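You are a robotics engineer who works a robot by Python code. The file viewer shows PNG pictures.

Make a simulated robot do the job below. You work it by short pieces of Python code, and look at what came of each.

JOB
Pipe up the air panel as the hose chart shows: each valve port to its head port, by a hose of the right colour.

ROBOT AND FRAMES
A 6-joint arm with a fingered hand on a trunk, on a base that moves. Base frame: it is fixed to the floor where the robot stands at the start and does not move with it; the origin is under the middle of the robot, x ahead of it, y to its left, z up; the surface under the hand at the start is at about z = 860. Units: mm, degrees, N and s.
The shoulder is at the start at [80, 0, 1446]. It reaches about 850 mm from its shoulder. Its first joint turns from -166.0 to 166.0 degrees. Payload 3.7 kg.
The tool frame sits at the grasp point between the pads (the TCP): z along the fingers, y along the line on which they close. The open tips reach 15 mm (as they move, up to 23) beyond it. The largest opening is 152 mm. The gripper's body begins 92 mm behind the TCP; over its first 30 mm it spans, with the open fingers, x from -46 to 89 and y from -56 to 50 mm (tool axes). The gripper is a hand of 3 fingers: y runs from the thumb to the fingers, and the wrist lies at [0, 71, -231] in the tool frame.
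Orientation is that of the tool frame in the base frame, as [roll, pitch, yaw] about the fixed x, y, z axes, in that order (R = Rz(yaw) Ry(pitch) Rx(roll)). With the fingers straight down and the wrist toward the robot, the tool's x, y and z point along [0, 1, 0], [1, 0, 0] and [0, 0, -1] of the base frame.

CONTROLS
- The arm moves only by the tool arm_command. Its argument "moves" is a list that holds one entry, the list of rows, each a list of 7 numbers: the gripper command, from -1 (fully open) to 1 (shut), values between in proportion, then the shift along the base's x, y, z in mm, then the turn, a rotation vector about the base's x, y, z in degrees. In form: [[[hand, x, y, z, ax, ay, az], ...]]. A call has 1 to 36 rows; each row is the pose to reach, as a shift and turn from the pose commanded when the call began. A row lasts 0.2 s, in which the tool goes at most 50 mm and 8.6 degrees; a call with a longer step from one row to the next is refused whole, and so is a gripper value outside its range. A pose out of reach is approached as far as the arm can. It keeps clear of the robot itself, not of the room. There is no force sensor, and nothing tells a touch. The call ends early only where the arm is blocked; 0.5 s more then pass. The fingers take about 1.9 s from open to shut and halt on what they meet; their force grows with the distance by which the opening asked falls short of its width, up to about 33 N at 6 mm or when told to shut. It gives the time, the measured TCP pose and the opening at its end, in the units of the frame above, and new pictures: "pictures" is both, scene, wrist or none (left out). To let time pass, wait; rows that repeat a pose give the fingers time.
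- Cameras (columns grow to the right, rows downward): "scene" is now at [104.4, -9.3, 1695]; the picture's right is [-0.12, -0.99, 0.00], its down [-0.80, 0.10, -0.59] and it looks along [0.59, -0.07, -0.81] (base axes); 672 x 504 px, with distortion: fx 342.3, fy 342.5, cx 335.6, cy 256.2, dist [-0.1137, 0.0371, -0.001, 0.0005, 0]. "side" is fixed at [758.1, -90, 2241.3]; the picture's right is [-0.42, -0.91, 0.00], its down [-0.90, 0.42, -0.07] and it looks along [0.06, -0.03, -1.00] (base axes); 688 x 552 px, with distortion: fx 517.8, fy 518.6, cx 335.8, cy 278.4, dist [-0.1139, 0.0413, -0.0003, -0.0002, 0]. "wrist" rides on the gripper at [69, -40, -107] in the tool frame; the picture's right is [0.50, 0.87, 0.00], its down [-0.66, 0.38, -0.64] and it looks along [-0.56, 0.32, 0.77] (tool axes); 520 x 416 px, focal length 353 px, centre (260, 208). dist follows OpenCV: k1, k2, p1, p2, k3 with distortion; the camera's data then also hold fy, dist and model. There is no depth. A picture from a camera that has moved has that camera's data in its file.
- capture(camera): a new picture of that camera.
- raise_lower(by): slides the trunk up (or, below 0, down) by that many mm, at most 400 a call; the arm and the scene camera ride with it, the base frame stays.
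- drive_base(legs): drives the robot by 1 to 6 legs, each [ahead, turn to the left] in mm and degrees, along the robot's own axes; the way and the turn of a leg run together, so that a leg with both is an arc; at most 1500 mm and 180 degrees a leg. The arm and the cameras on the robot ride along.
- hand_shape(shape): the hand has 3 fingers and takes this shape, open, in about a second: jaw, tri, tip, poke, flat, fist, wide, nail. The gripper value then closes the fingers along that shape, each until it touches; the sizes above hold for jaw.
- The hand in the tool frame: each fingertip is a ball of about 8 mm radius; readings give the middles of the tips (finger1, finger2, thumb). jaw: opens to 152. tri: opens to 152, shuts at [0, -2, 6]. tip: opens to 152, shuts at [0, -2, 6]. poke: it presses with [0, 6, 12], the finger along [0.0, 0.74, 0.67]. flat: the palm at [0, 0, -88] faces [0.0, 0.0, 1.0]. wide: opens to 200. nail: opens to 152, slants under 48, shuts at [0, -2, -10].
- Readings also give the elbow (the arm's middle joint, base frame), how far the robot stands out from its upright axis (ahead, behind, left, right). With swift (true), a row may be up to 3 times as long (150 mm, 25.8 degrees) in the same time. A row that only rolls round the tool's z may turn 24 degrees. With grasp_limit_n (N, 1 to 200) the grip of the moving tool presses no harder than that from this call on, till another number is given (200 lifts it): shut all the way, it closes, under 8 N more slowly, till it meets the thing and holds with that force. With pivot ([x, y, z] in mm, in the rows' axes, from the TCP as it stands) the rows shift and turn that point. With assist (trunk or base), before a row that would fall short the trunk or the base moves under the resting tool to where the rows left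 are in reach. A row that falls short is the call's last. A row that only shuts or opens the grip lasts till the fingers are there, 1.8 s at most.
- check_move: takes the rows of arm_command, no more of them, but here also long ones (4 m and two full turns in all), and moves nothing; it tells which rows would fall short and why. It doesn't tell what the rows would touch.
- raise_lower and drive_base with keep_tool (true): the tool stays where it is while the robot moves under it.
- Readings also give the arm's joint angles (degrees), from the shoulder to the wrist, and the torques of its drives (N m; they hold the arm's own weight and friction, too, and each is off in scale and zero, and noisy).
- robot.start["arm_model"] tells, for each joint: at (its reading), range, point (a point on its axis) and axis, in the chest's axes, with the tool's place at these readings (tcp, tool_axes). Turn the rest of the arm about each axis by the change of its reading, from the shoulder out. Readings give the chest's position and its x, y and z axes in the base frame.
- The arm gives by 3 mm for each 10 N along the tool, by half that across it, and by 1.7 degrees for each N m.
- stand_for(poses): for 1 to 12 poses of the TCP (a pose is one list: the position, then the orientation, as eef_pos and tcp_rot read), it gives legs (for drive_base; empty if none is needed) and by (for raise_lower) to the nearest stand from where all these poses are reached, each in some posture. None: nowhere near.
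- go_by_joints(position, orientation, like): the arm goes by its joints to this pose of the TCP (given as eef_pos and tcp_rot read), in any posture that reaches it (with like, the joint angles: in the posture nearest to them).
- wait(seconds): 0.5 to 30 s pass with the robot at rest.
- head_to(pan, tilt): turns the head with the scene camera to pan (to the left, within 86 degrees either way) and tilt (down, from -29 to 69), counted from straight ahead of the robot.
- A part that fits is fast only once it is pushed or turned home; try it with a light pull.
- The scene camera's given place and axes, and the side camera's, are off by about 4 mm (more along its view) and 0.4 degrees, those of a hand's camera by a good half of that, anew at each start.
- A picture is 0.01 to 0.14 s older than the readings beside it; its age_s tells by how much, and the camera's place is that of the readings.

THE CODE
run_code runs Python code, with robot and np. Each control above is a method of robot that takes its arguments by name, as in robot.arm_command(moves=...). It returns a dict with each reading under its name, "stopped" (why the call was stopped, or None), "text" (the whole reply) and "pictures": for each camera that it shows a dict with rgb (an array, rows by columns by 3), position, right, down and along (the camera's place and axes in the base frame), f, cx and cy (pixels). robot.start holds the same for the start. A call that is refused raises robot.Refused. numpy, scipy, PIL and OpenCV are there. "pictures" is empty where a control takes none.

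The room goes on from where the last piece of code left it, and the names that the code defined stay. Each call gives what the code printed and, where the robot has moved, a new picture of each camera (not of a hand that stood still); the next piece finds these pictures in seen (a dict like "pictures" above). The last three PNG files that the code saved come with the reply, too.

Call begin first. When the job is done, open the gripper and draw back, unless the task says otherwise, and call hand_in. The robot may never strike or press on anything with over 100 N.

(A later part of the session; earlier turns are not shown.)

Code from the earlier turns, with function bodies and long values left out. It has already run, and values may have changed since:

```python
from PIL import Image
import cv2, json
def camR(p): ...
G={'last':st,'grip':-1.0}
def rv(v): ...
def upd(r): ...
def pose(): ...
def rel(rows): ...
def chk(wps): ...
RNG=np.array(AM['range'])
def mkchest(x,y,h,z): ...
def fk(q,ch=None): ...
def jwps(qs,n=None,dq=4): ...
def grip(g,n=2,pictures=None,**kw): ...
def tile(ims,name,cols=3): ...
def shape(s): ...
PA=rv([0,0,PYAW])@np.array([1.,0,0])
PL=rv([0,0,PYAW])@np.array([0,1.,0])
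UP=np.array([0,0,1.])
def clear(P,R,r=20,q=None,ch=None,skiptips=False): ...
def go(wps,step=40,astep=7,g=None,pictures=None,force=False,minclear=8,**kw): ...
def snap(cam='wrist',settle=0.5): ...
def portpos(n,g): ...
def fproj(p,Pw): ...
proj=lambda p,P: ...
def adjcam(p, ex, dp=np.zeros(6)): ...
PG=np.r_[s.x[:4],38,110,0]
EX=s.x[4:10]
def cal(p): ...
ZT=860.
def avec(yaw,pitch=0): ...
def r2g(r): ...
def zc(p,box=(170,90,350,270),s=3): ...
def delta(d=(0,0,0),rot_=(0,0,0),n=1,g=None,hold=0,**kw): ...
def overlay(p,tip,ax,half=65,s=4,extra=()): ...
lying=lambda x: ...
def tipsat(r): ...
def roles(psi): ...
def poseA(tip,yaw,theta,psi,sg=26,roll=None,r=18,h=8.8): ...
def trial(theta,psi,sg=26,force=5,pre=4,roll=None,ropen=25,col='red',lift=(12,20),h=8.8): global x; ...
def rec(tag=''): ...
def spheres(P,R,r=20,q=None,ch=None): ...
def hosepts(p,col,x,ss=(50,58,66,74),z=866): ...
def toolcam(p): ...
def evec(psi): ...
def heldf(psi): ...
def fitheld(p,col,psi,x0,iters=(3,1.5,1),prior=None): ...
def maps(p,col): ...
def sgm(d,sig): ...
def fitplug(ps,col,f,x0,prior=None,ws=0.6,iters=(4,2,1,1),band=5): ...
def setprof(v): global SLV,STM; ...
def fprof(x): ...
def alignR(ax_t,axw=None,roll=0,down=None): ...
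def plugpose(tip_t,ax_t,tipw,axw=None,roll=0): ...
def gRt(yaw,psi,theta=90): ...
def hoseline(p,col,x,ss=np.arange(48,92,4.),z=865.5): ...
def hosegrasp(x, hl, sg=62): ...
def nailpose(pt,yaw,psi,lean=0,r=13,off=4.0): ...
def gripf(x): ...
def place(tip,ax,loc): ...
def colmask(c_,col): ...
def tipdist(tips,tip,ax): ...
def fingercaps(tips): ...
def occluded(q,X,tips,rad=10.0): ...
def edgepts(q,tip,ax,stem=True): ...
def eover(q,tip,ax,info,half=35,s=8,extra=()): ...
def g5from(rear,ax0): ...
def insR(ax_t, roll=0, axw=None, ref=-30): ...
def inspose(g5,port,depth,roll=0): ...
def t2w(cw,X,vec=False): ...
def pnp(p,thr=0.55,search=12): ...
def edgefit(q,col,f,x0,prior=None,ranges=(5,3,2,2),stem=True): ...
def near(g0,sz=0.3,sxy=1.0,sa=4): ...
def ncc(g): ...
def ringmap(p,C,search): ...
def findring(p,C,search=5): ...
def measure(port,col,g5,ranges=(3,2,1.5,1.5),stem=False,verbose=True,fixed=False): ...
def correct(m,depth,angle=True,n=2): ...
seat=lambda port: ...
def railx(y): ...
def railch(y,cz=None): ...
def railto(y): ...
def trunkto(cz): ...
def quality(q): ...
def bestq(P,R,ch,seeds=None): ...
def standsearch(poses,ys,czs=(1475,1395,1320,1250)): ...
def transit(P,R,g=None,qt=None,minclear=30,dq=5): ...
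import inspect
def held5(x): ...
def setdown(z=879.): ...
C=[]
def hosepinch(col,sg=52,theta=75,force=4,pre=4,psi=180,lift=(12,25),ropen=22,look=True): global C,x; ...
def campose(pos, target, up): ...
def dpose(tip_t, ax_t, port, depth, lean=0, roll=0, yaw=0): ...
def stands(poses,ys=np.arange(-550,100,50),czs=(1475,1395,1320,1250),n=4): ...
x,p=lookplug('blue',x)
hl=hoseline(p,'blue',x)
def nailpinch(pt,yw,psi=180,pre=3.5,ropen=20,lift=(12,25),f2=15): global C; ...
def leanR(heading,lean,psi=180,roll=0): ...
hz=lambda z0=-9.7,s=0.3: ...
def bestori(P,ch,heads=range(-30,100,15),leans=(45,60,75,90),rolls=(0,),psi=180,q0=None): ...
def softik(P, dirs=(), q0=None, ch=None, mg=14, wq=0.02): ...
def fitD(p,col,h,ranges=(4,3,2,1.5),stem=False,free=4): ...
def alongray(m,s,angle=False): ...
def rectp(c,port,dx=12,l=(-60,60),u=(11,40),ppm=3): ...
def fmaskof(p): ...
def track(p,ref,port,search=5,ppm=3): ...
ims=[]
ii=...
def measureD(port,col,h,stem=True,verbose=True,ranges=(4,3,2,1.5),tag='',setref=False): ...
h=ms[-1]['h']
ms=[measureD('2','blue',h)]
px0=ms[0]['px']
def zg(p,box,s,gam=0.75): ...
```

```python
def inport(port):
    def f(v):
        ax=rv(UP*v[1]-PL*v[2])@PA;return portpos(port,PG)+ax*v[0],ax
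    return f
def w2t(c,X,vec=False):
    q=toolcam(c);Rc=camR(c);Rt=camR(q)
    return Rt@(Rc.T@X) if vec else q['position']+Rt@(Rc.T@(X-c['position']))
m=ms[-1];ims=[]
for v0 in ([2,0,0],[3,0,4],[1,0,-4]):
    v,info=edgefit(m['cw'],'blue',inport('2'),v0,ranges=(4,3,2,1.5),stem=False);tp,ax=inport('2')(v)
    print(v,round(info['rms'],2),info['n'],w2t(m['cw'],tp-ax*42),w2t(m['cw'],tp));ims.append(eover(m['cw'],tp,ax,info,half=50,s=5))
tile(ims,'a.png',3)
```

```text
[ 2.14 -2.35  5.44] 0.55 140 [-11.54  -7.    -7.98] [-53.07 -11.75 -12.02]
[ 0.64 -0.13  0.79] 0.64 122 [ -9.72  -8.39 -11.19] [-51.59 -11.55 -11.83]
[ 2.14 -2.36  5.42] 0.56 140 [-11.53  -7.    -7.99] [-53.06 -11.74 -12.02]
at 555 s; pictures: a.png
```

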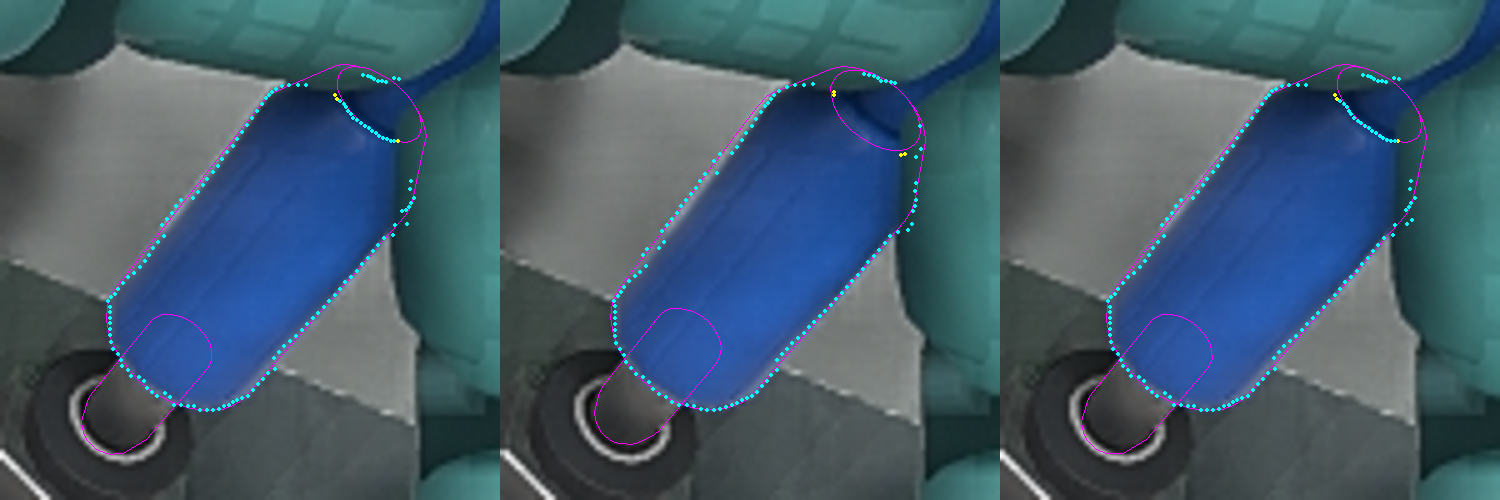

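```python
jt=np.array([-10.6,-7.7,-9.7]);P,R=pose();print(R[:,2],clear(P,R,10))
def plan(dd,lean):
    P,R=pose();j=P+R@jt;R2=rv(-PL*lean)@R;return j+PA*dd-R2@jt,R2
for dd,ln in ((3,4),(6,10),(9,15),(13,20),(13,25)): print(dd,ln,clear(*plan(dd,ln),10))
grip(1,3,grasp_limit_n=25)
ms=[];v=np.array([1.5,-1.2,3])
def mport(port,col,v,tag=''):
    p=snap();cw,d,sc,_=track(p,G['ref'],port)
    v,info=edgefit(cw,col,inport(port),v,ranges=(5,3,2,1.5),stem=False);tp,ax=inport(port)(v);j=w2t(cw,tp-ax*42)
    print(tag,'v',v.round(1),'joint_t',j.round(1),round(info['rms'],2),info['n'],'trk',round(sc,2),d[:3].round(1),'clr',clear(*pose(),10)[0],'tq',G['last']['joint torques'],G['last']['grip_width'])
    return dict(p=p,v=v,j=j,im=eover(cw,tp,ax,info,half=60,s=3),cw=cw)
delta(PA*1.5+UP*2-PL*0.8,n=2);ms.append(mport('2','blue',v+[1.5,1,-2]))
delta(PA*2,-PL*4,n=2,pivot=list(map(float,pose()[1]@jt)));ms.append(mport('2','blue',ms[-1]['v']+[1,0,0]))
tile([m['im'] for m in ms],'a.png',3)
```

```text
[-0.    0.01 -1.  ] (5.9, 'valveblk', 'f2')
3 4 (5.4, 'valveblk', 'f2')
6 10 (6.6, 'valveblk', 'f2')
9 15 (7.3, 'valveblk', 'f2')
13 20 (7.2, 'valveblk', 'f2')
13 25 (11.3, 'valveblk', 'f2')
 v [ 3.1 -1.8  3. ] joint_t [-12.   -6.8  -7.1] 0.55 129 trk 0.81 [-0.2  3.7 -1.3] clr 4.0 tq [-1.55, 16.47, 1.09, 3.8, -0.54, 0.65, 0.4] 4.9
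 v [ 3.6 -1.2  1.2] joint_t [-9.8 -7.4 -9.3] 0.52 109 trk 0.83 [-0.2  3.5  0.3] clr 4.5 tq [-0.81, 16.46, 1.45, 3.55, -0.64, 1.02, 0.46] 4.1
at 558 s; pictures: scene, wrist, side, a.png
```

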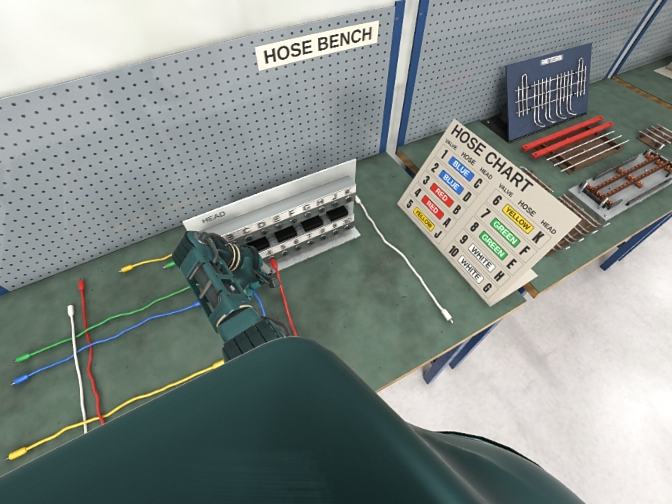

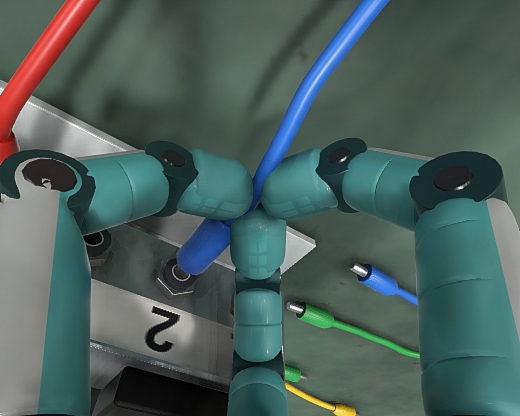

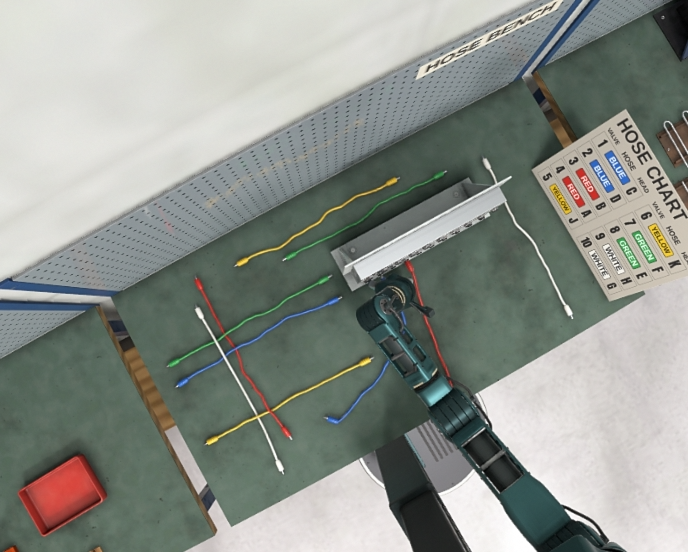

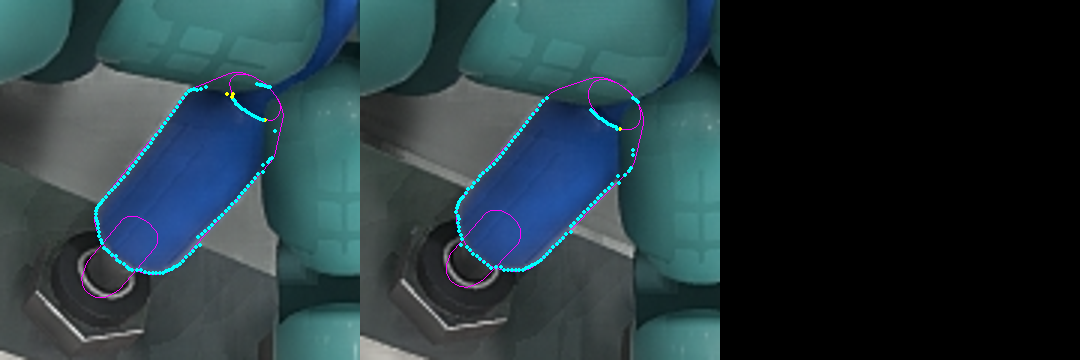

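```python
for k in range(4):
    delta(PA*2.5,-PL*3.5,n=2,pivot=list(map(float,pose()[1]@jt)));ms.append(mport('2','blue',ms[-1]['v']+[1,0,0]))
    if abs(ms[-1]['v'][1:]).max()>7 or ms[-1]['v'][0]>13: break
tile([m['im'] for m in ms],'a.png',3)
```

```text
v [ 5.7 -1.7  0.6] joint_t [-9.5 -7.  -9.5] 0.49 99 trk 0.77 [-0.2  4.2 -0.9] clr 6.0 tq [-0.9, 15.87, 0.85, 4.64, -0.59, 1.18, 0.47] 4.1
 v [5.9 0.2 2. ] joint_t [-9.3 -7.3 -9. ] 0.44 95 trk 0.73 [-0.1  2.3 -0.7] clr 5.7 tq [-0.42, 17.21, 1.1, 4.29, -0.77, 1.81, 0.73] 4.1
 v [6.2 0.8 2. ] joint_t [ -8.   -8.1 -10.2] 0.5 90 trk 0.67 [-0.2  3.2 -1.6] clr 7.3 tq [-0.17, 17.59, 1.14, 5.76, -0.85, 2.22, 0.96] 4.2
 v [5.1 1.6 1. ] joint_t [ -6.5  -8.9 -11.7] 0.38 85 trk 0.69 [-0.2  3.5 -1. ] clr 9.7 tq [-0.09, 18.36, 0.75, 6.2, -0.87, 2.89, 1.24] 4.1
at 564 s; pictures: scene, wrist, side, a.png
```

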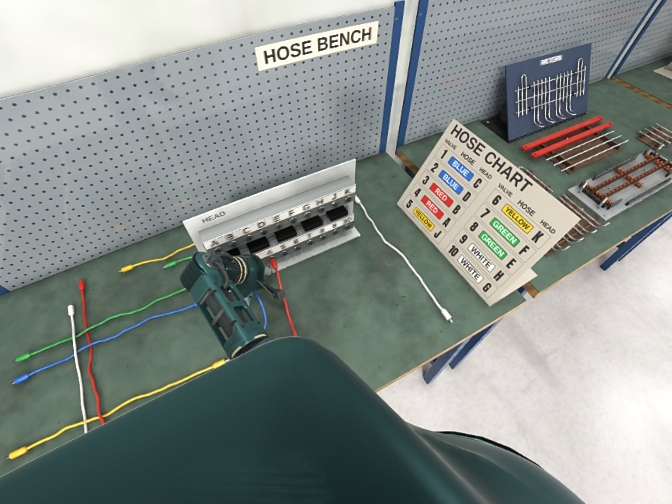

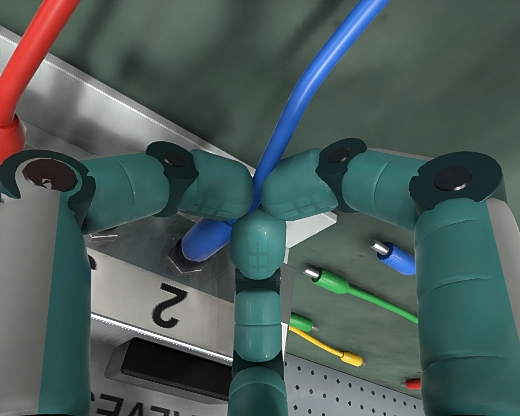

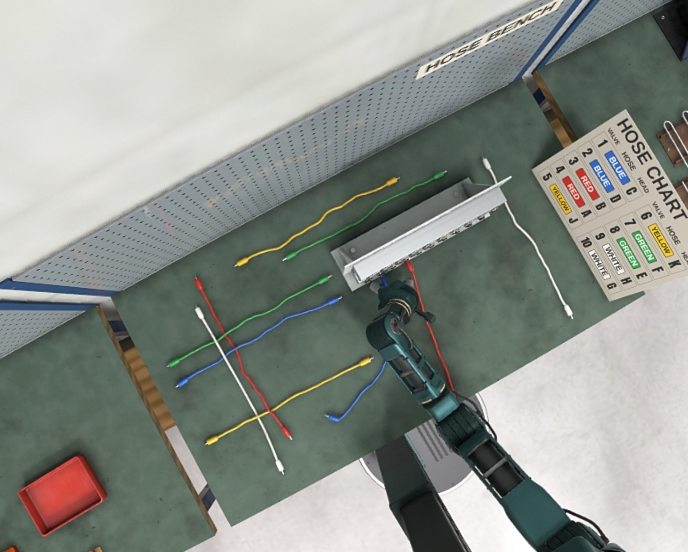

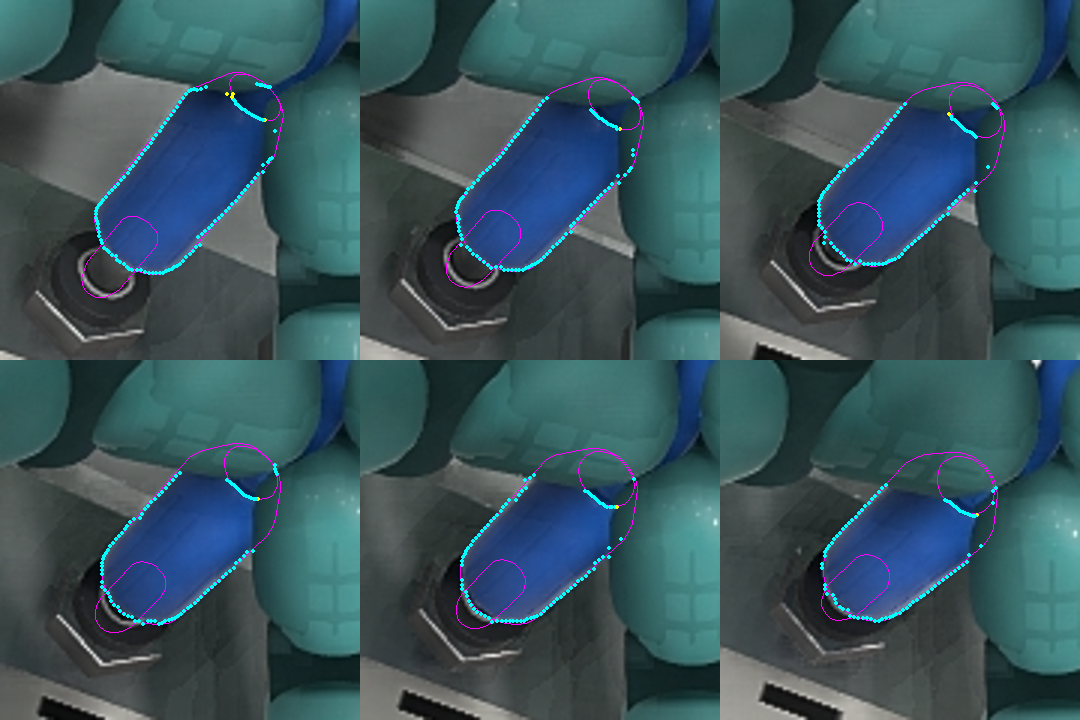

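```python
jt=np.array([-9.6,-7.3,-9.5])
def hd(port,m):
    j=t2w(m['cw'],jt)-portpos(port,PG);return np.array([j@PA+42,j@PL,j[2]])
for m in ms: print(hd('2',m))
for k in range(4):
    delta(PA*2,-PL*1.0,n=2,pivot=list(map(float,pose()[1]@jt)));ms.append(mport('2','blue',ms[-1]['v']+[1,0,0]));e=hd('2',ms[-1]);print(e)
    if e[0]>12.5: break
tile([zg(m['p'],(150,200,250,300),5) for m in ms[-6:]],'a.png',3)
```

```text
[0.88 0.53 0.35]
[ 3.38  0.85 -0.67]
[ 5.77  0.78 -0.34]
[ 6.09 -0.11 -0.71]
[ 7.89  0.42 -1.57]
[ 8.61  0.73 -1.79]
 v [5.5 2.1 0.8] joint_t [ -6.4  -8.8 -11.7] 0.36 72 trk 0.71 [-0.2  3.9 -0.2] clr 8.4 tq [-0.22, 19.08, 1.3, 5.43, -1.01, 3.16, 1.26] 4.2
[ 9.13  0.43 -1.61]
 v [10.2  0.9  2.5] joint_t [ -5.6  -8.9 -11.7] 0.41 72 trk 0.65 [-0.2  3.4 -1.6] clr 6.7 tq [-0.73, 17.62, 1.24, 5.49, -1.03, 2.73, 1.05] 4.6
[14.6   1.42 -2.08]
at 566 s; pictures: scene, wrist, side, a.png
```

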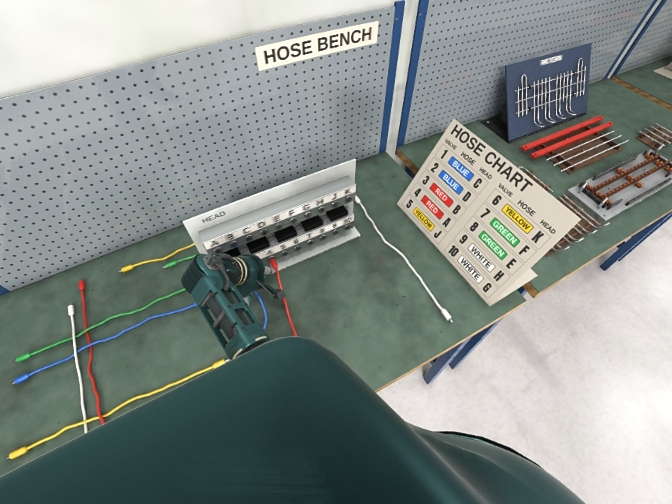

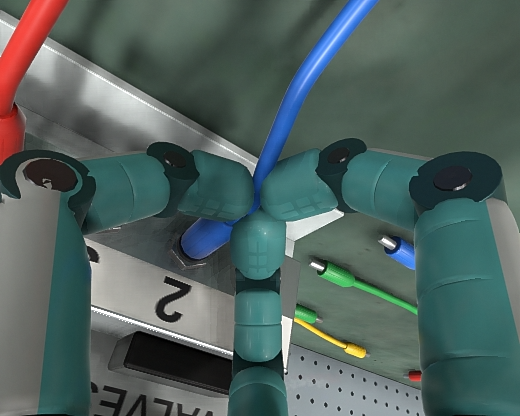

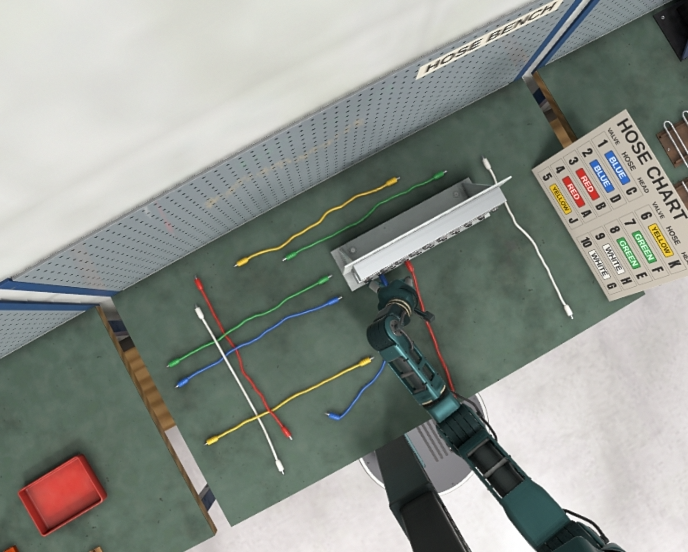

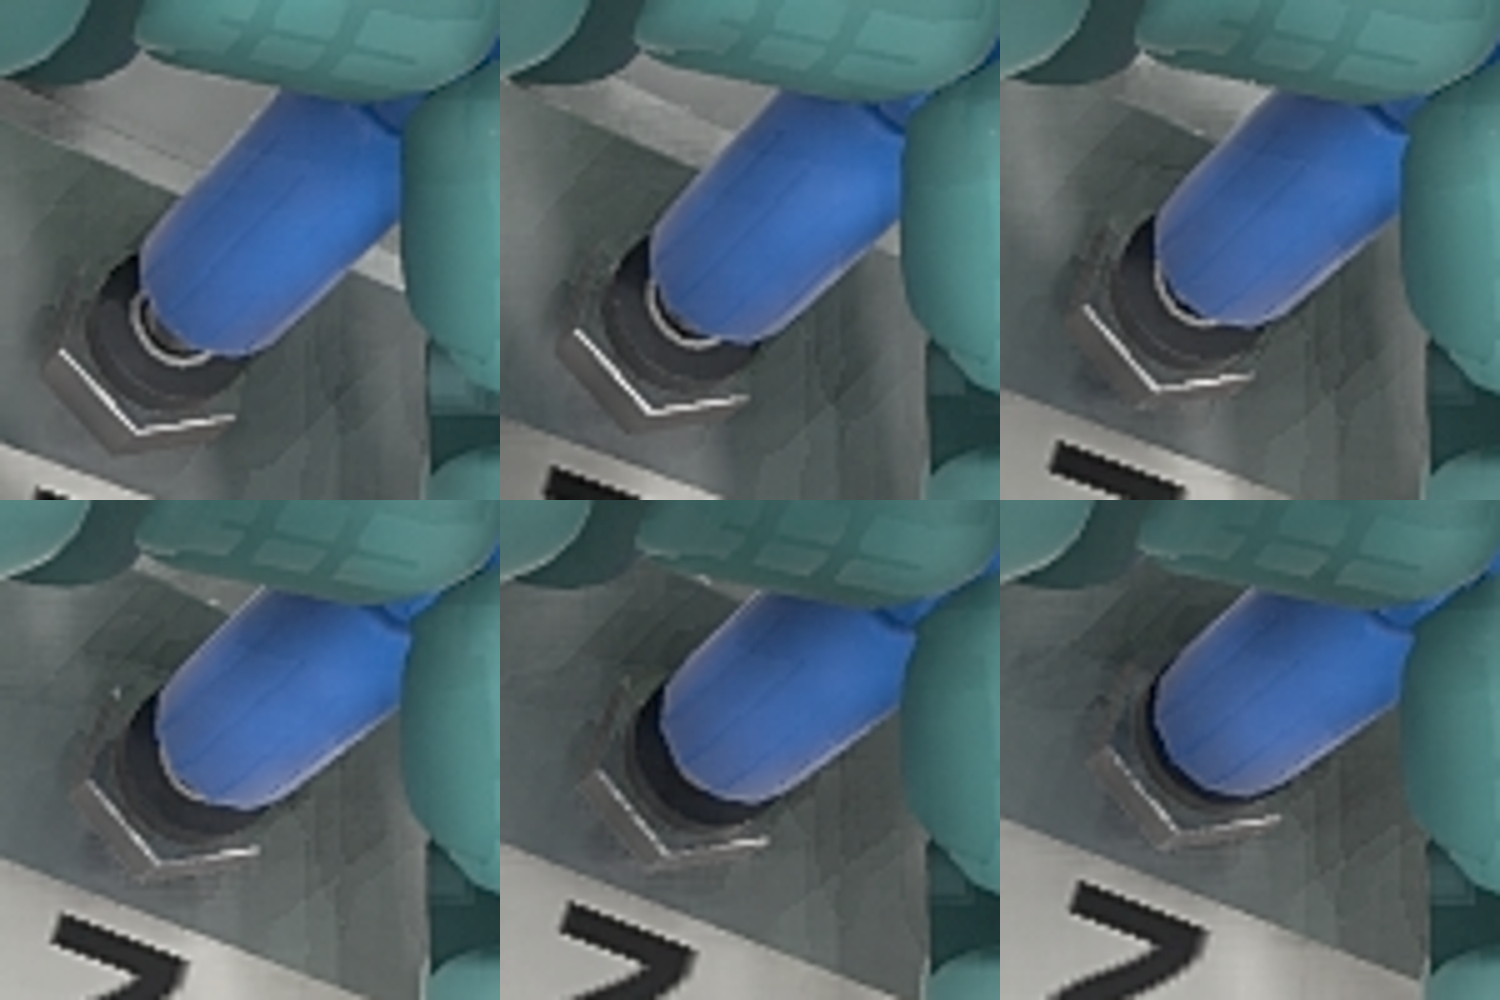

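```python
n0=len(ms)
for dd in (2,-6,-4,-4,5):
    delta(PA*dd,n=2);ms.append(mport('2','blue',ms[-1]['v']));print(dd,hd('2',ms[-1]))
tile([zg(m['p'],(150,200,250,300),5) for m in ms[n0-1:]],'a.png',3)
```

```text
v [10.1  2.9  0.3] joint_t [ -5.5  -9.5 -12.7] 0.39 78 trk 0.65 [-0.2  3.4 -1.5] clr 6.2 tq [-0.1, 18.64, 2.01, 5.55, -1.14, 2.99, 1.14] 4.6
2 [14.94  0.94 -1.77]
 v [10.   2.2 -0.4] joint_t [ -7.2  -9.2 -11.6] 0.36 84 trk 0.68 [-0.1  3.  -1.2] clr 8.9 tq [-0.36, 15.05, 1.27, 4.43, -0.78, 1.43, 0.64] 4.0
-6 [12.84  0.85 -0.99]
 v [9.9 2.8 0.6] joint_t [ -8.5  -9.5 -10.2] 0.36 88 trk 0.67 [-0.2  3.5 -1.2] clr 8.9 tq [-0.17, 11.98, 0.94, 2.28, -0.61, 0.28, 0.17] 4.0
-4 [11.01  0.71 -0.67]
 v [9.4 2.4 1.5] joint_t [-10.3  -8.8  -9. ] 0.42 92 trk 0.69 [-0.2  3.4 -0.6] clr 11.2 tq [-0.74, 9.48, 1.59, 1.69, -0.4, -0.85, -0.23] 3.3
-4 [ 8.56  0.07 -0.68]
 v [10.   2.8  2.2] joint_t [ -7.7  -9.4 -10.1] 0.43 91 trk 0.65 [-0.2  4.1 -1.5] clr 9.5 tq [-0.26, 12.29, 1.4, 3.04, -0.74, 0.61, 0.33] 3.2
5 [11.94  0.68 -1.21]
at 573 s; pictures: scene, wrist, side, a.png
```

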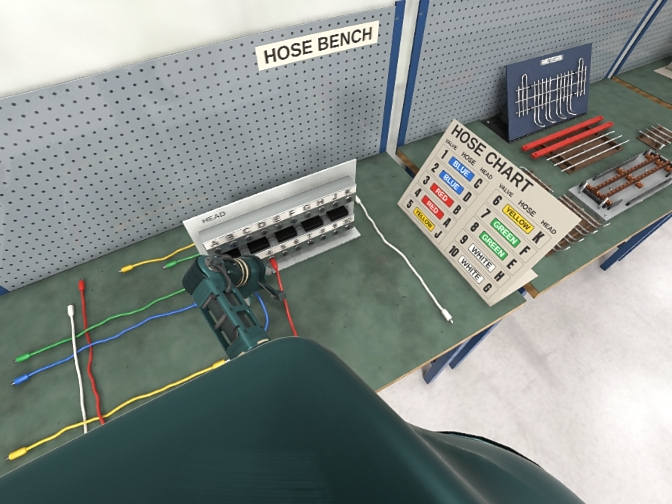

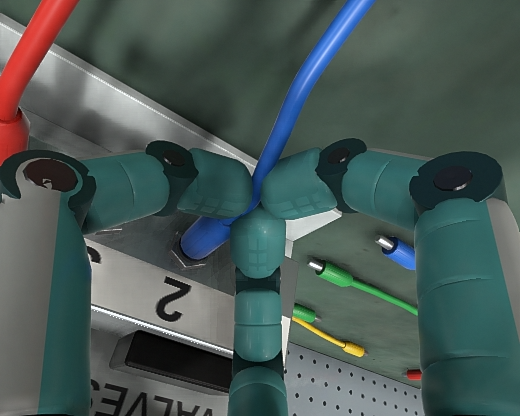

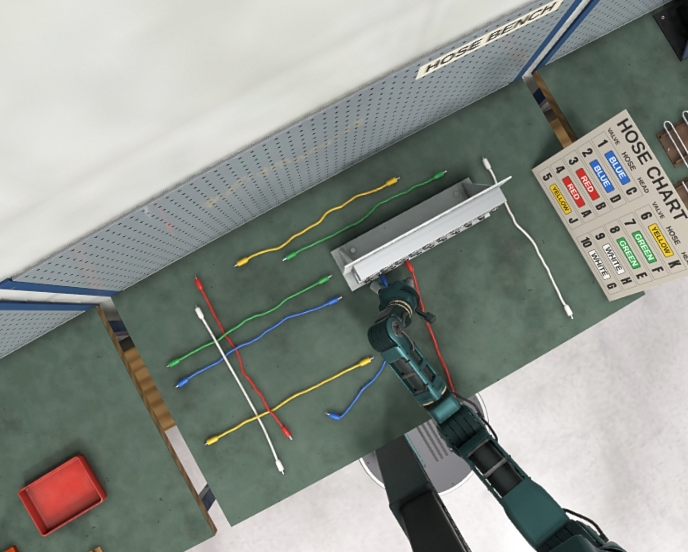

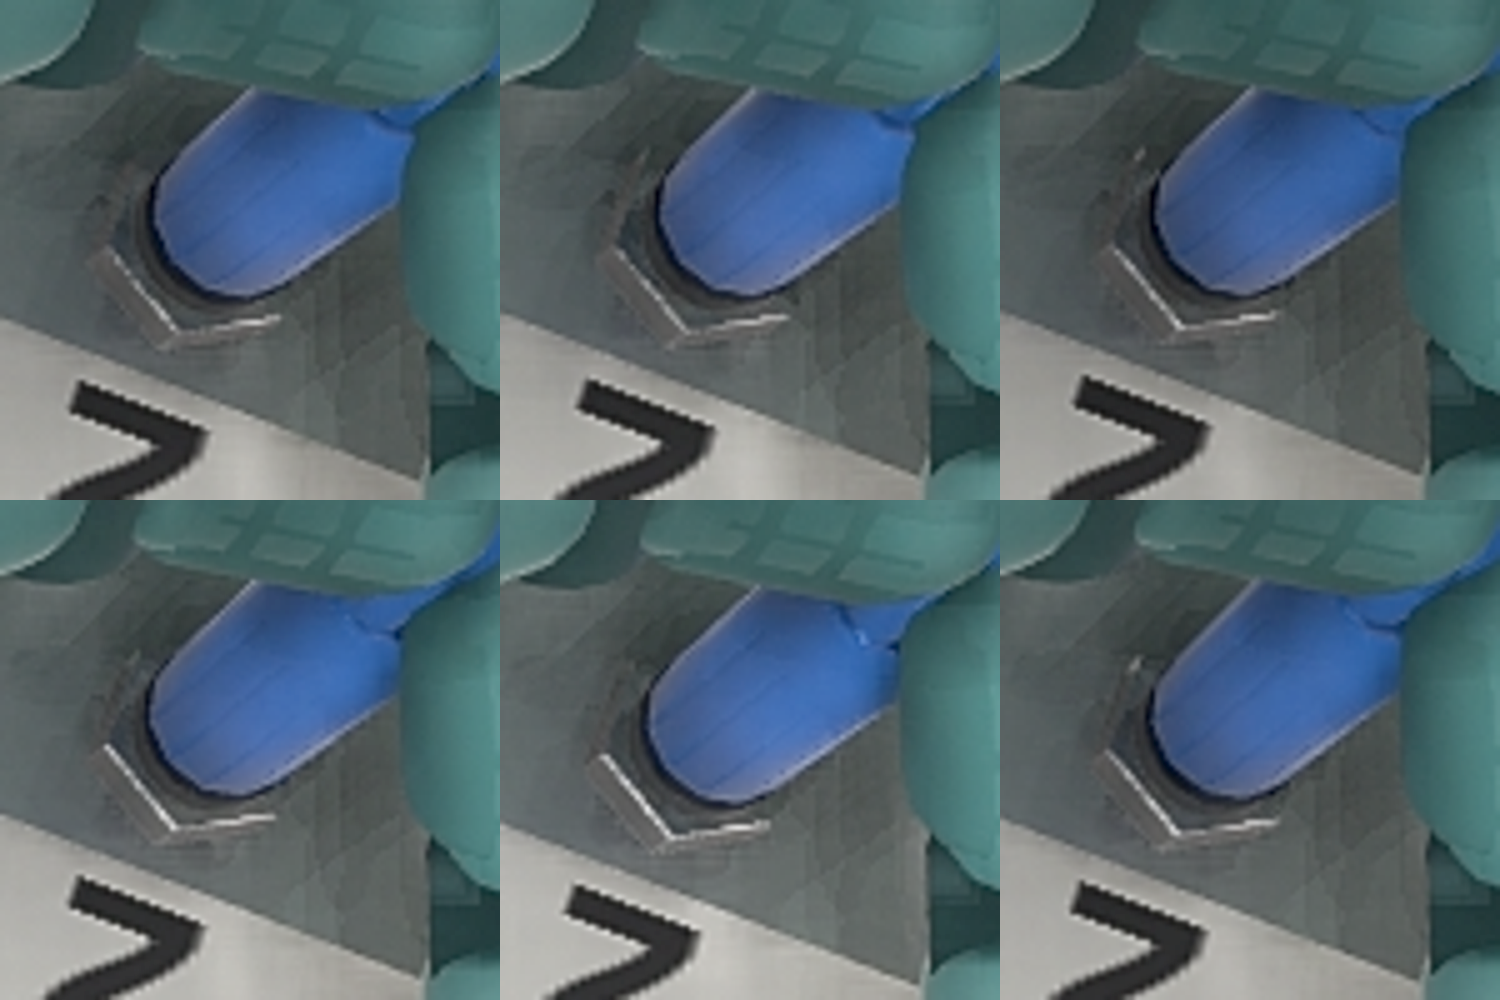

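```python
def releaseD():
    grip(r2g(15),2,grasp_limit_n=200)
    delta(-PA*6+UP*14,n=3);delta(-PA*30+UP*40,n=3,g=r2g(25))
releaseD()
p=snap();Image.fromarray(p['rgb'][::-1,::-1]).resize((1040,832),Image.BICUBIC).save('a.png')
```

```text
at 576 s; pictures: scene, wrist, side, a.png
```

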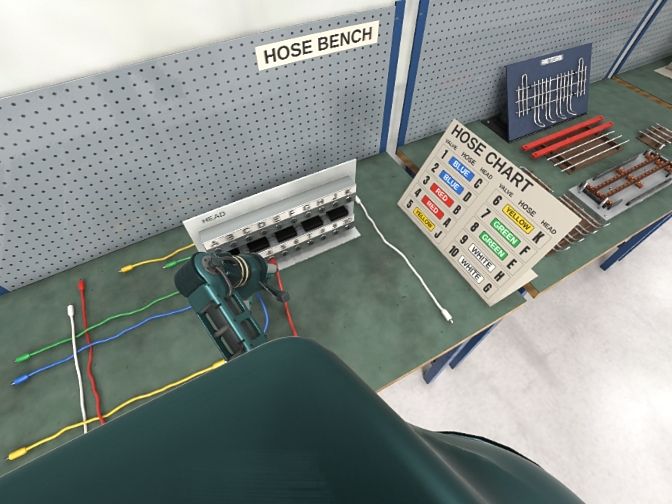

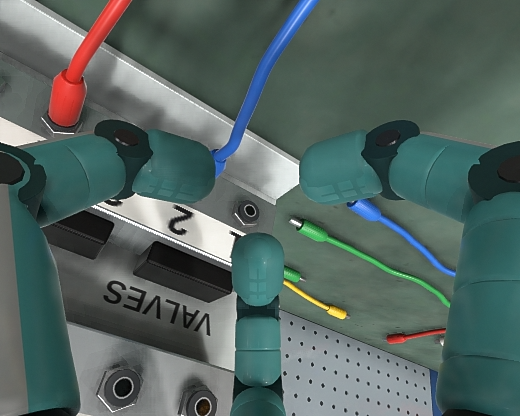

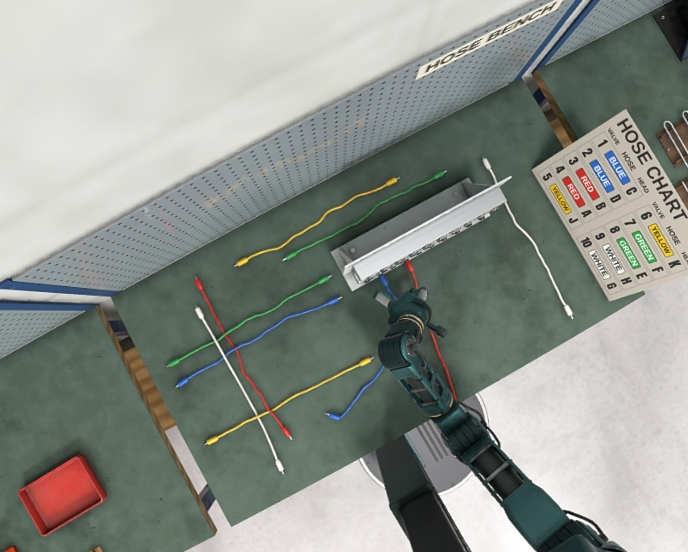

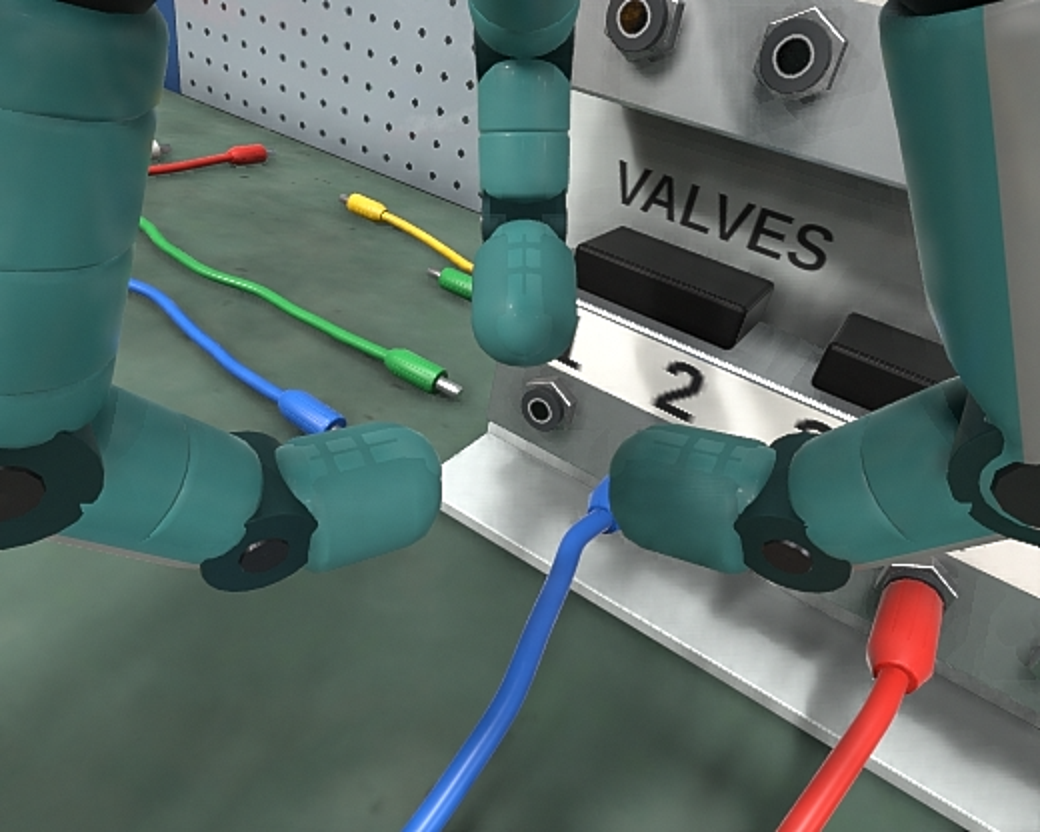

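```python
def findplug(p,col,guess,rng=25,dyaw=40):
    L,_,fing=maps(p,col);L=np.where(fing,0.3,L).astype(np.float32);best=(-9,)
    for yw in np.arange(guess[2]-dyaw,guess[2]+dyaw+1,4.):
        a_=avec(yw);l_=np.cross(UP,a_);c0=np.array([guess[0],guess[1],ZT+7])-avec(guess[2])*25+a_*25
        S_,T_=np.meshgrid(np.arange(-rng-8,rng+52.),np.arange(-rng-14,rng+15.),indexing='ij')
        X=c0-S_[...,None]*a_+T_[...,None]*l_;uv=fproj(p,X.reshape(-1,3)).reshape(S_.shape+(2,)).astype(np.float32)
        M=cv2.remap(L,uv[...,0],uv[...,1],cv2.INTER_LINEAR)
        s_,t_=np.meshgrid(np.arange(-8,52.),np.arange(-14,15.),indexing='ij')
        ins=((s_>=12)&(s_<=39)&(abs(t_)<=6));out=((abs(t_)>=10)|(s_<5)|((s_>46)&(abs(t_)>=7)))
        K=(ins/ins.sum()-out/out.sum()*1.5).astype(np.float32);r=cv2.matchTemplate(M,K,cv2.TM_CCORR);j,i=np.unravel_index(r.argmax(),r.shape)
        if r[j,i]>best[0]: t=c0-a_*(j-rng)+l_*(i-rng);best=(r[j,i],np.array([t[0],t[1],yw]))
    x,rms,s=fitplug(p,col,lying,best[1],iters=(2,1,1));return x,rms,best[0]
def look(col,guess,**k):
    p=cal(snap());x,rms,sc=findplug(p,col,guess,**k);hl=hoseline(p,col,x);print('plug',x.round(1),round(rms,3),round(float(sc),2))
    G['ov']=overlay(p,*lying(x),extra=[hl],half=90,s=3);Image.fromarray(G['ov']).save('b.png');return x,p,hl
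def lift_safe(z=1000):
    # raise the hand in joint space by tilting the upper arm up
    P,R=pose()
    if P[2]>=z: return
    q,(p_,R_)=softik(np.r_[P[:2],z],[([0,0,1],R[:,2],30),([1,0,0],R[:,0],30)],mg=4);go(jwps([q]),step=45,astep=8)
def gostand(y,cz):
    if cz>G['last']['chest position'][2]: trunkto(cz)
    railto(y)
def hover(col,guess,psi=180,ys=np.arange(-550,100,50),st=None):
    global x,hl,p
    Pn,Rn=nailpose(np.array(guess[:2])-avec(guess[2])[:2]*40,guess[2],psi);Pg=Pn-avec(guess[2])*16
    S=st or stands([(Pn+[0,0,55],Rn),(Pg,Rn)],ys)[0];print(S)
    lift_safe(1020);gostand(S[1],S[2])
    if G['last']['shape']!='nail': shape('nail')
    dz=G['last']['chest position'][2]-S[2]
    transit(Pn+[0,0,55+max(dz,0)],Rn,g=r2g(34));trunkto(S[2]);grip(r2g(34),2,grasp_limit_n=200)
    x,p,hl=look(col,guess);print(G['last']['joint angles'])
hover('yellow',[587,375,95])
```

```text
(29.6, 50, 1395, [-134.0, 34.0, 0.0, 66.0, -28.0, -71.0, -135.0])
["out of reach, approached as far as the arm can: row 15 (row 15: the arm would meet the robot's body; short by 12.0 mm and 3.0 degrees)"]
Traceback (most recent call last):
  File "code127", line 34, in <module>
    hover('yellow',[587,375,95])
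    ~~~~~^^^^^^^^^^^^^^^^^^^^^^^
  File "code127", line 32, in hover
    transit(Pn+[0,0,55+max(dz,0)],Rn,g=r2g(34));trunkto(S[2]);grip(r2g(34),2,grasp_limit_n=200)
    ~~~~~~~^^^^^^^^^^^^^^^^^^^^^^^^^^^^^^^^^^^^
  File "code84", line 9, in transit
    if f['err']<3 and f['clear'][0]>=c0 and f['maxjump']<40: return go(w,step=45,astep=8,g=g,minclear=c0)
                                                                    ~~^^^^^^^^^^^^^^^^^^^^^^^^^^^^^^^^^^^
  File "code32", line 59, in go
    raise Exception('move failed')
Exception: move failed
at 583 s; pictures: scene, wrist, side
```

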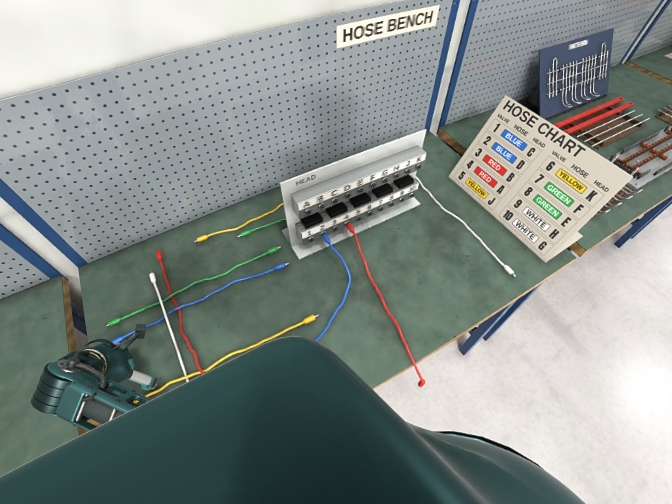

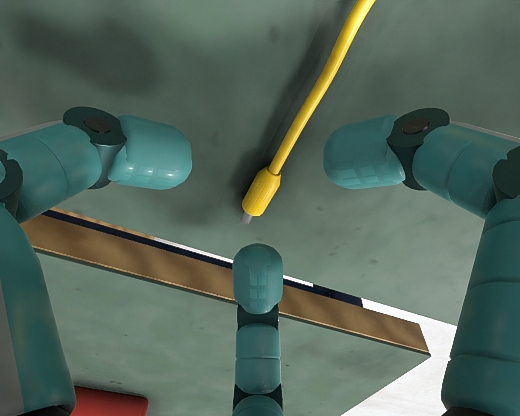

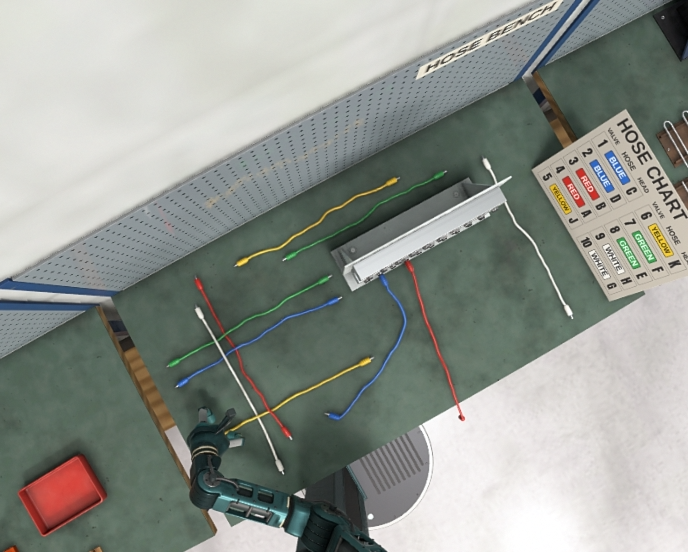

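```python
print(G['last']['joint angles'],G['last']['robot x, y, heading'],pose()[0]);print(G['last']['text'])
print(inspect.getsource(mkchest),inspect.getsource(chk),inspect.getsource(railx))
```

```text
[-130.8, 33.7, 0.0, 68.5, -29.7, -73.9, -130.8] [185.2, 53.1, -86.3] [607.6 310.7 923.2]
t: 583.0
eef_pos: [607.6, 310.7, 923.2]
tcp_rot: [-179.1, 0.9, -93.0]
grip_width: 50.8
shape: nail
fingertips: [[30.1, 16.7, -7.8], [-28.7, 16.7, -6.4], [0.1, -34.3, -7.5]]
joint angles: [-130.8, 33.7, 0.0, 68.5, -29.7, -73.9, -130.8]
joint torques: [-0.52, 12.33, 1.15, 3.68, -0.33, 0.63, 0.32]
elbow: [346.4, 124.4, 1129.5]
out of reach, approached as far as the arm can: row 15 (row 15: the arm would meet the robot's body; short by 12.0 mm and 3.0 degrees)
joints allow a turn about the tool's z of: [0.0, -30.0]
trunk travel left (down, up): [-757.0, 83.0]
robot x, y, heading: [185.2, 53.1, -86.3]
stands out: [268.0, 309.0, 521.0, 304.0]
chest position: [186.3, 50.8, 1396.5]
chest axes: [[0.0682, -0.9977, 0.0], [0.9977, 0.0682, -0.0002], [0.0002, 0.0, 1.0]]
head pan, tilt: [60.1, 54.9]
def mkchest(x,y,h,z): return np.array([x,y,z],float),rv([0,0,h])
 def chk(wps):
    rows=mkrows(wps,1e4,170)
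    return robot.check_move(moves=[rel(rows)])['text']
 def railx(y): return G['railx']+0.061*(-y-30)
at 583 s; pictures: none, as the robot has not moved
```

```python
q0=np.array(G['last']['joint angles'])
def ok(q):
    qa=q.copy();qa[0]=-100;qb=q0.copy();qb[0]=-100
    rows=[(G['grip'],)+fk(qb),(G['grip'],)+fk((qa+qb)/2),(G['grip'],)+fk(qa),(G['grip'],)+fk((qa+q)/2),(G['grip'],)+fk(q)]
    t=robot.check_move(moves=[rel(rows)])['text'];return t
for j2 in (0,20,35,50,70):
    res_=[]
    for j1 in (-120,-126,-132,-138,-145,-155):
        q=q0.copy();q[0]=j1;q[1]=j2;t=ok(q);res_.append('B' if 'body' in t else ('x' if 'short' in t and 'no row' not in t.lower() else '.'))
    print(j2,res_)
print(t)
```

```text
0 ['.', '.', 'B', 'B', 'B', 'B']
20 ['.', '.', 'B', 'B', 'B', 'B']
35 ['.', '.', 'B', 'B', 'B', 'B']
50 ['.', '.', 'B', 'B', 'B', 'B']
70 ['.', '.', 'B', 'B', 'B', 'B']
would fall short: row 5 (row 5: the arm would meet the robot's body; short by 298.0 mm and 25.0 degrees; no clear posture reaches the last pose from here; with assist the robot looks for a place from which the rows are in reach)
fingertips at the last pose, as now bent (base frame): [[492.0, 583.0, 1318.0], [467.0, 629.0, 1345.0], [524.0, 618.0, 1353.0]]
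at 583 s; pictures: scene, wrist, side
```

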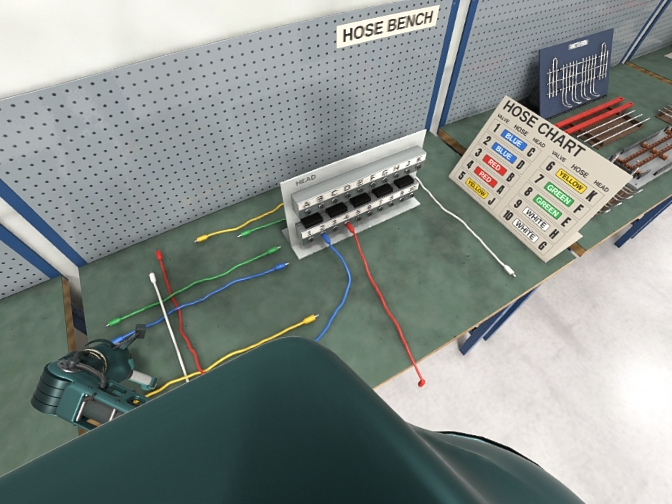

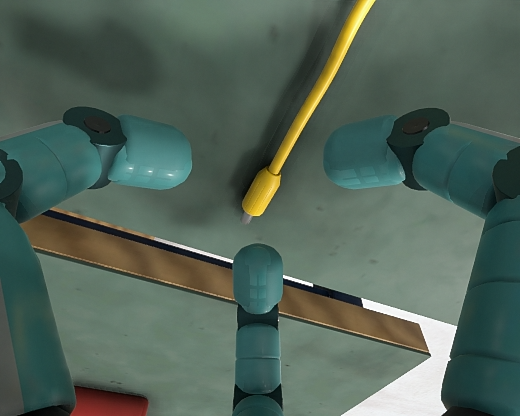

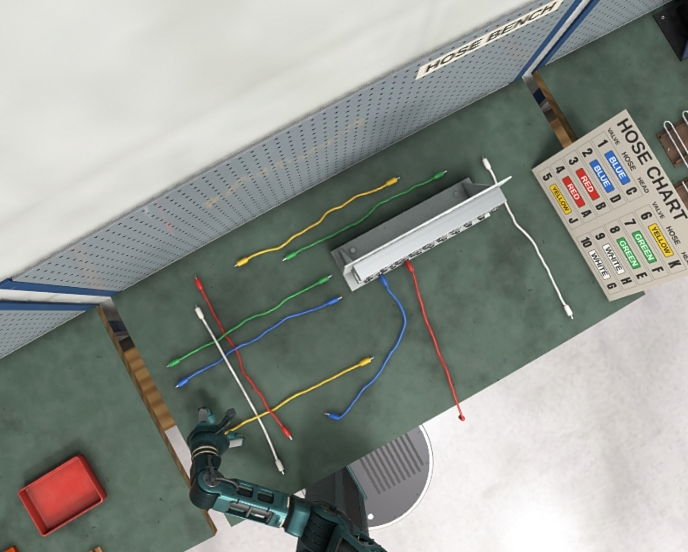

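```python
RNG[0]=[-128,128]
def turnto(h,keep=True):
    d=h-G['last']['robot x, y, heading'][2]
    if abs(d)>2:
        r=upd(robot.drive_base(legs=[[0,float(d)]],keep_tool=keep))
        if r['stopped']: print(r['stopped']);raise Exception('turn stopped')
turnto(-61)
guess=np.array([587,375,95.]);Pn,Rn=nailpose(guess[:2]-avec(guess[2])[:2]*40,guess[2],180)
go([(Pn+[0,0,55],Rn)]);x,p,hl=look('yellow',guess);print(G['last']['joint angles'],G['last']['robot x, y, heading'])
```

```text
plug [586.1 375.7  93. ] 0.106 0.95
[-110.7, 27.8, 0.0, 76.9, -27.9, -75.6, -135.2] [185.2, 47.6, -60.7]
at 589 s; pictures: scene, wrist, side, b.png
```

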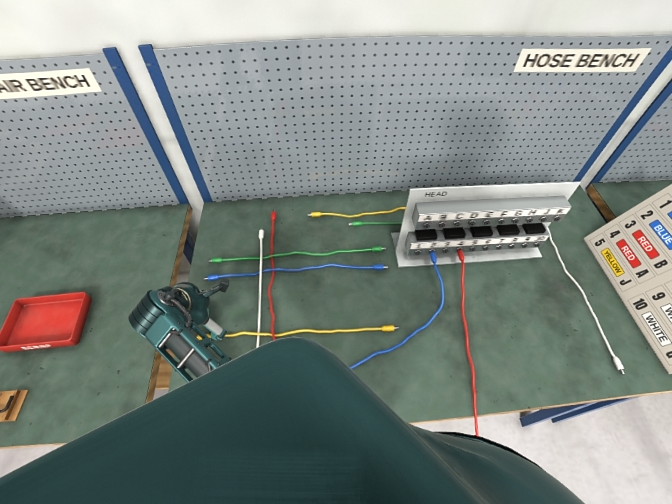

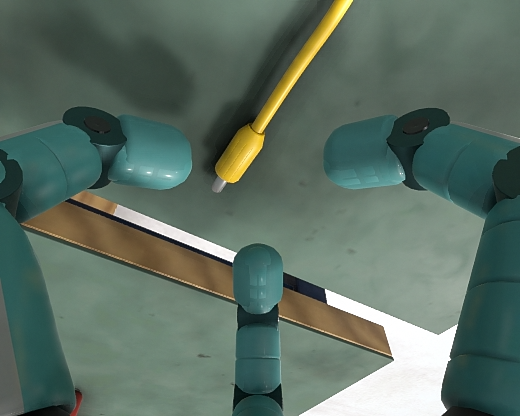

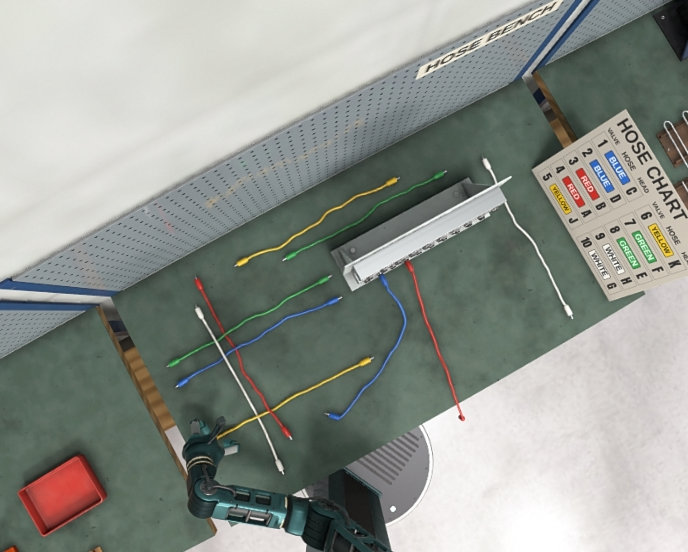

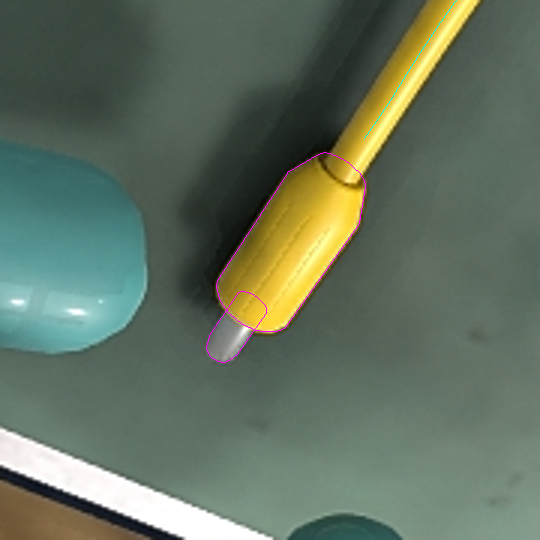

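```python
def pinchD(col,sg=57,psi=180,**k):
    global h
    pt,yw=hosegrasp(x,hl,sg);yw=(yw-x[2]+180)%360-180+x[2];pt2=np.r_[x[:2],pt[2]]-avec(x[2])*sg;print(pt,pt2,yw)
    pt=(pt+pt2)/2 if np.linalg.norm(pt-pt2)<4 else pt
    nailpinch(pt,(yw+x[2])/2,psi,**k)
    h0=np.array([-13,-7,-9.7,186,0.]) if psi==180 else np.array([*(rv([0,0,psi-180])@[-13,7,-9.7]),psi-6,0.])
    hs=[]
    for c_ in (C[1],C[-1]):
        h_,rms,_=fitplug(toolcam(c_),col,lambda v:held5(np.r_[v[:2],-9.7,v[2:]]),h0[[0,1,3,4]],iters=(4,2,1));h_=np.r_[h_[:2],-9.7,h_[2:]]
        h,info=fitD(c_,col,h_,stem=True);print(h_.round(1),round(rms,3),h.round(1),round(info['rms'],2),info['n'])
    tile([zc(C[0],(140,130,320,310),3),zc(C[1],(140,130,320,310),3),zc(C[-1],(140,130,320,310),3),eover(toolcam(C[-1]),*held5(h),info,half=54,s=5)],'a.png',2)
pinchD('yellow')
```

```text
[588.85 318.77 865.5 ] [589.12 318.78 865.5 ] 94.28493164488688
down [585.  319.8 858.3] 24.1 [ 17.8   9.3  -9.7 -17.2  10.4 -10.4   0.1 -19.4  -9.6]
shut [585.2 318.4 858.3] 8.7 [ 10.    5.7  -9.9  -9.    6.  -10.1   0.  -12.7 -10.3]
lift [584.8 317.8 867.4] 7.9 [ 10.    5.7  -9.9  -9.    6.  -10.1   0.  -12.7 -10.3]
lift [584.4 318.9 892. ] 7.9 [ 10.    5.7  -9.9  -9.    6.  -10.1   0.  -12.7 -10.3]
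firm [584.3 318.9 891.9] 7.4 [ 10.    5.7  -9.9  -9.    6.  -10.1   0.  -12.   -9.5]
[-15.6  -5.6  -9.7 182.7   6.5] 0.101 [-13.5  -5.   -9.7 185.1   2.3] 0.33 132
[-16.   -6.   -9.7 182.6   9.4] 0.125 [-16.9  -5.8  -9.7 182.   11.1] 0.45 119
at 598 s; pictures: scene, wrist, side, a.png
```

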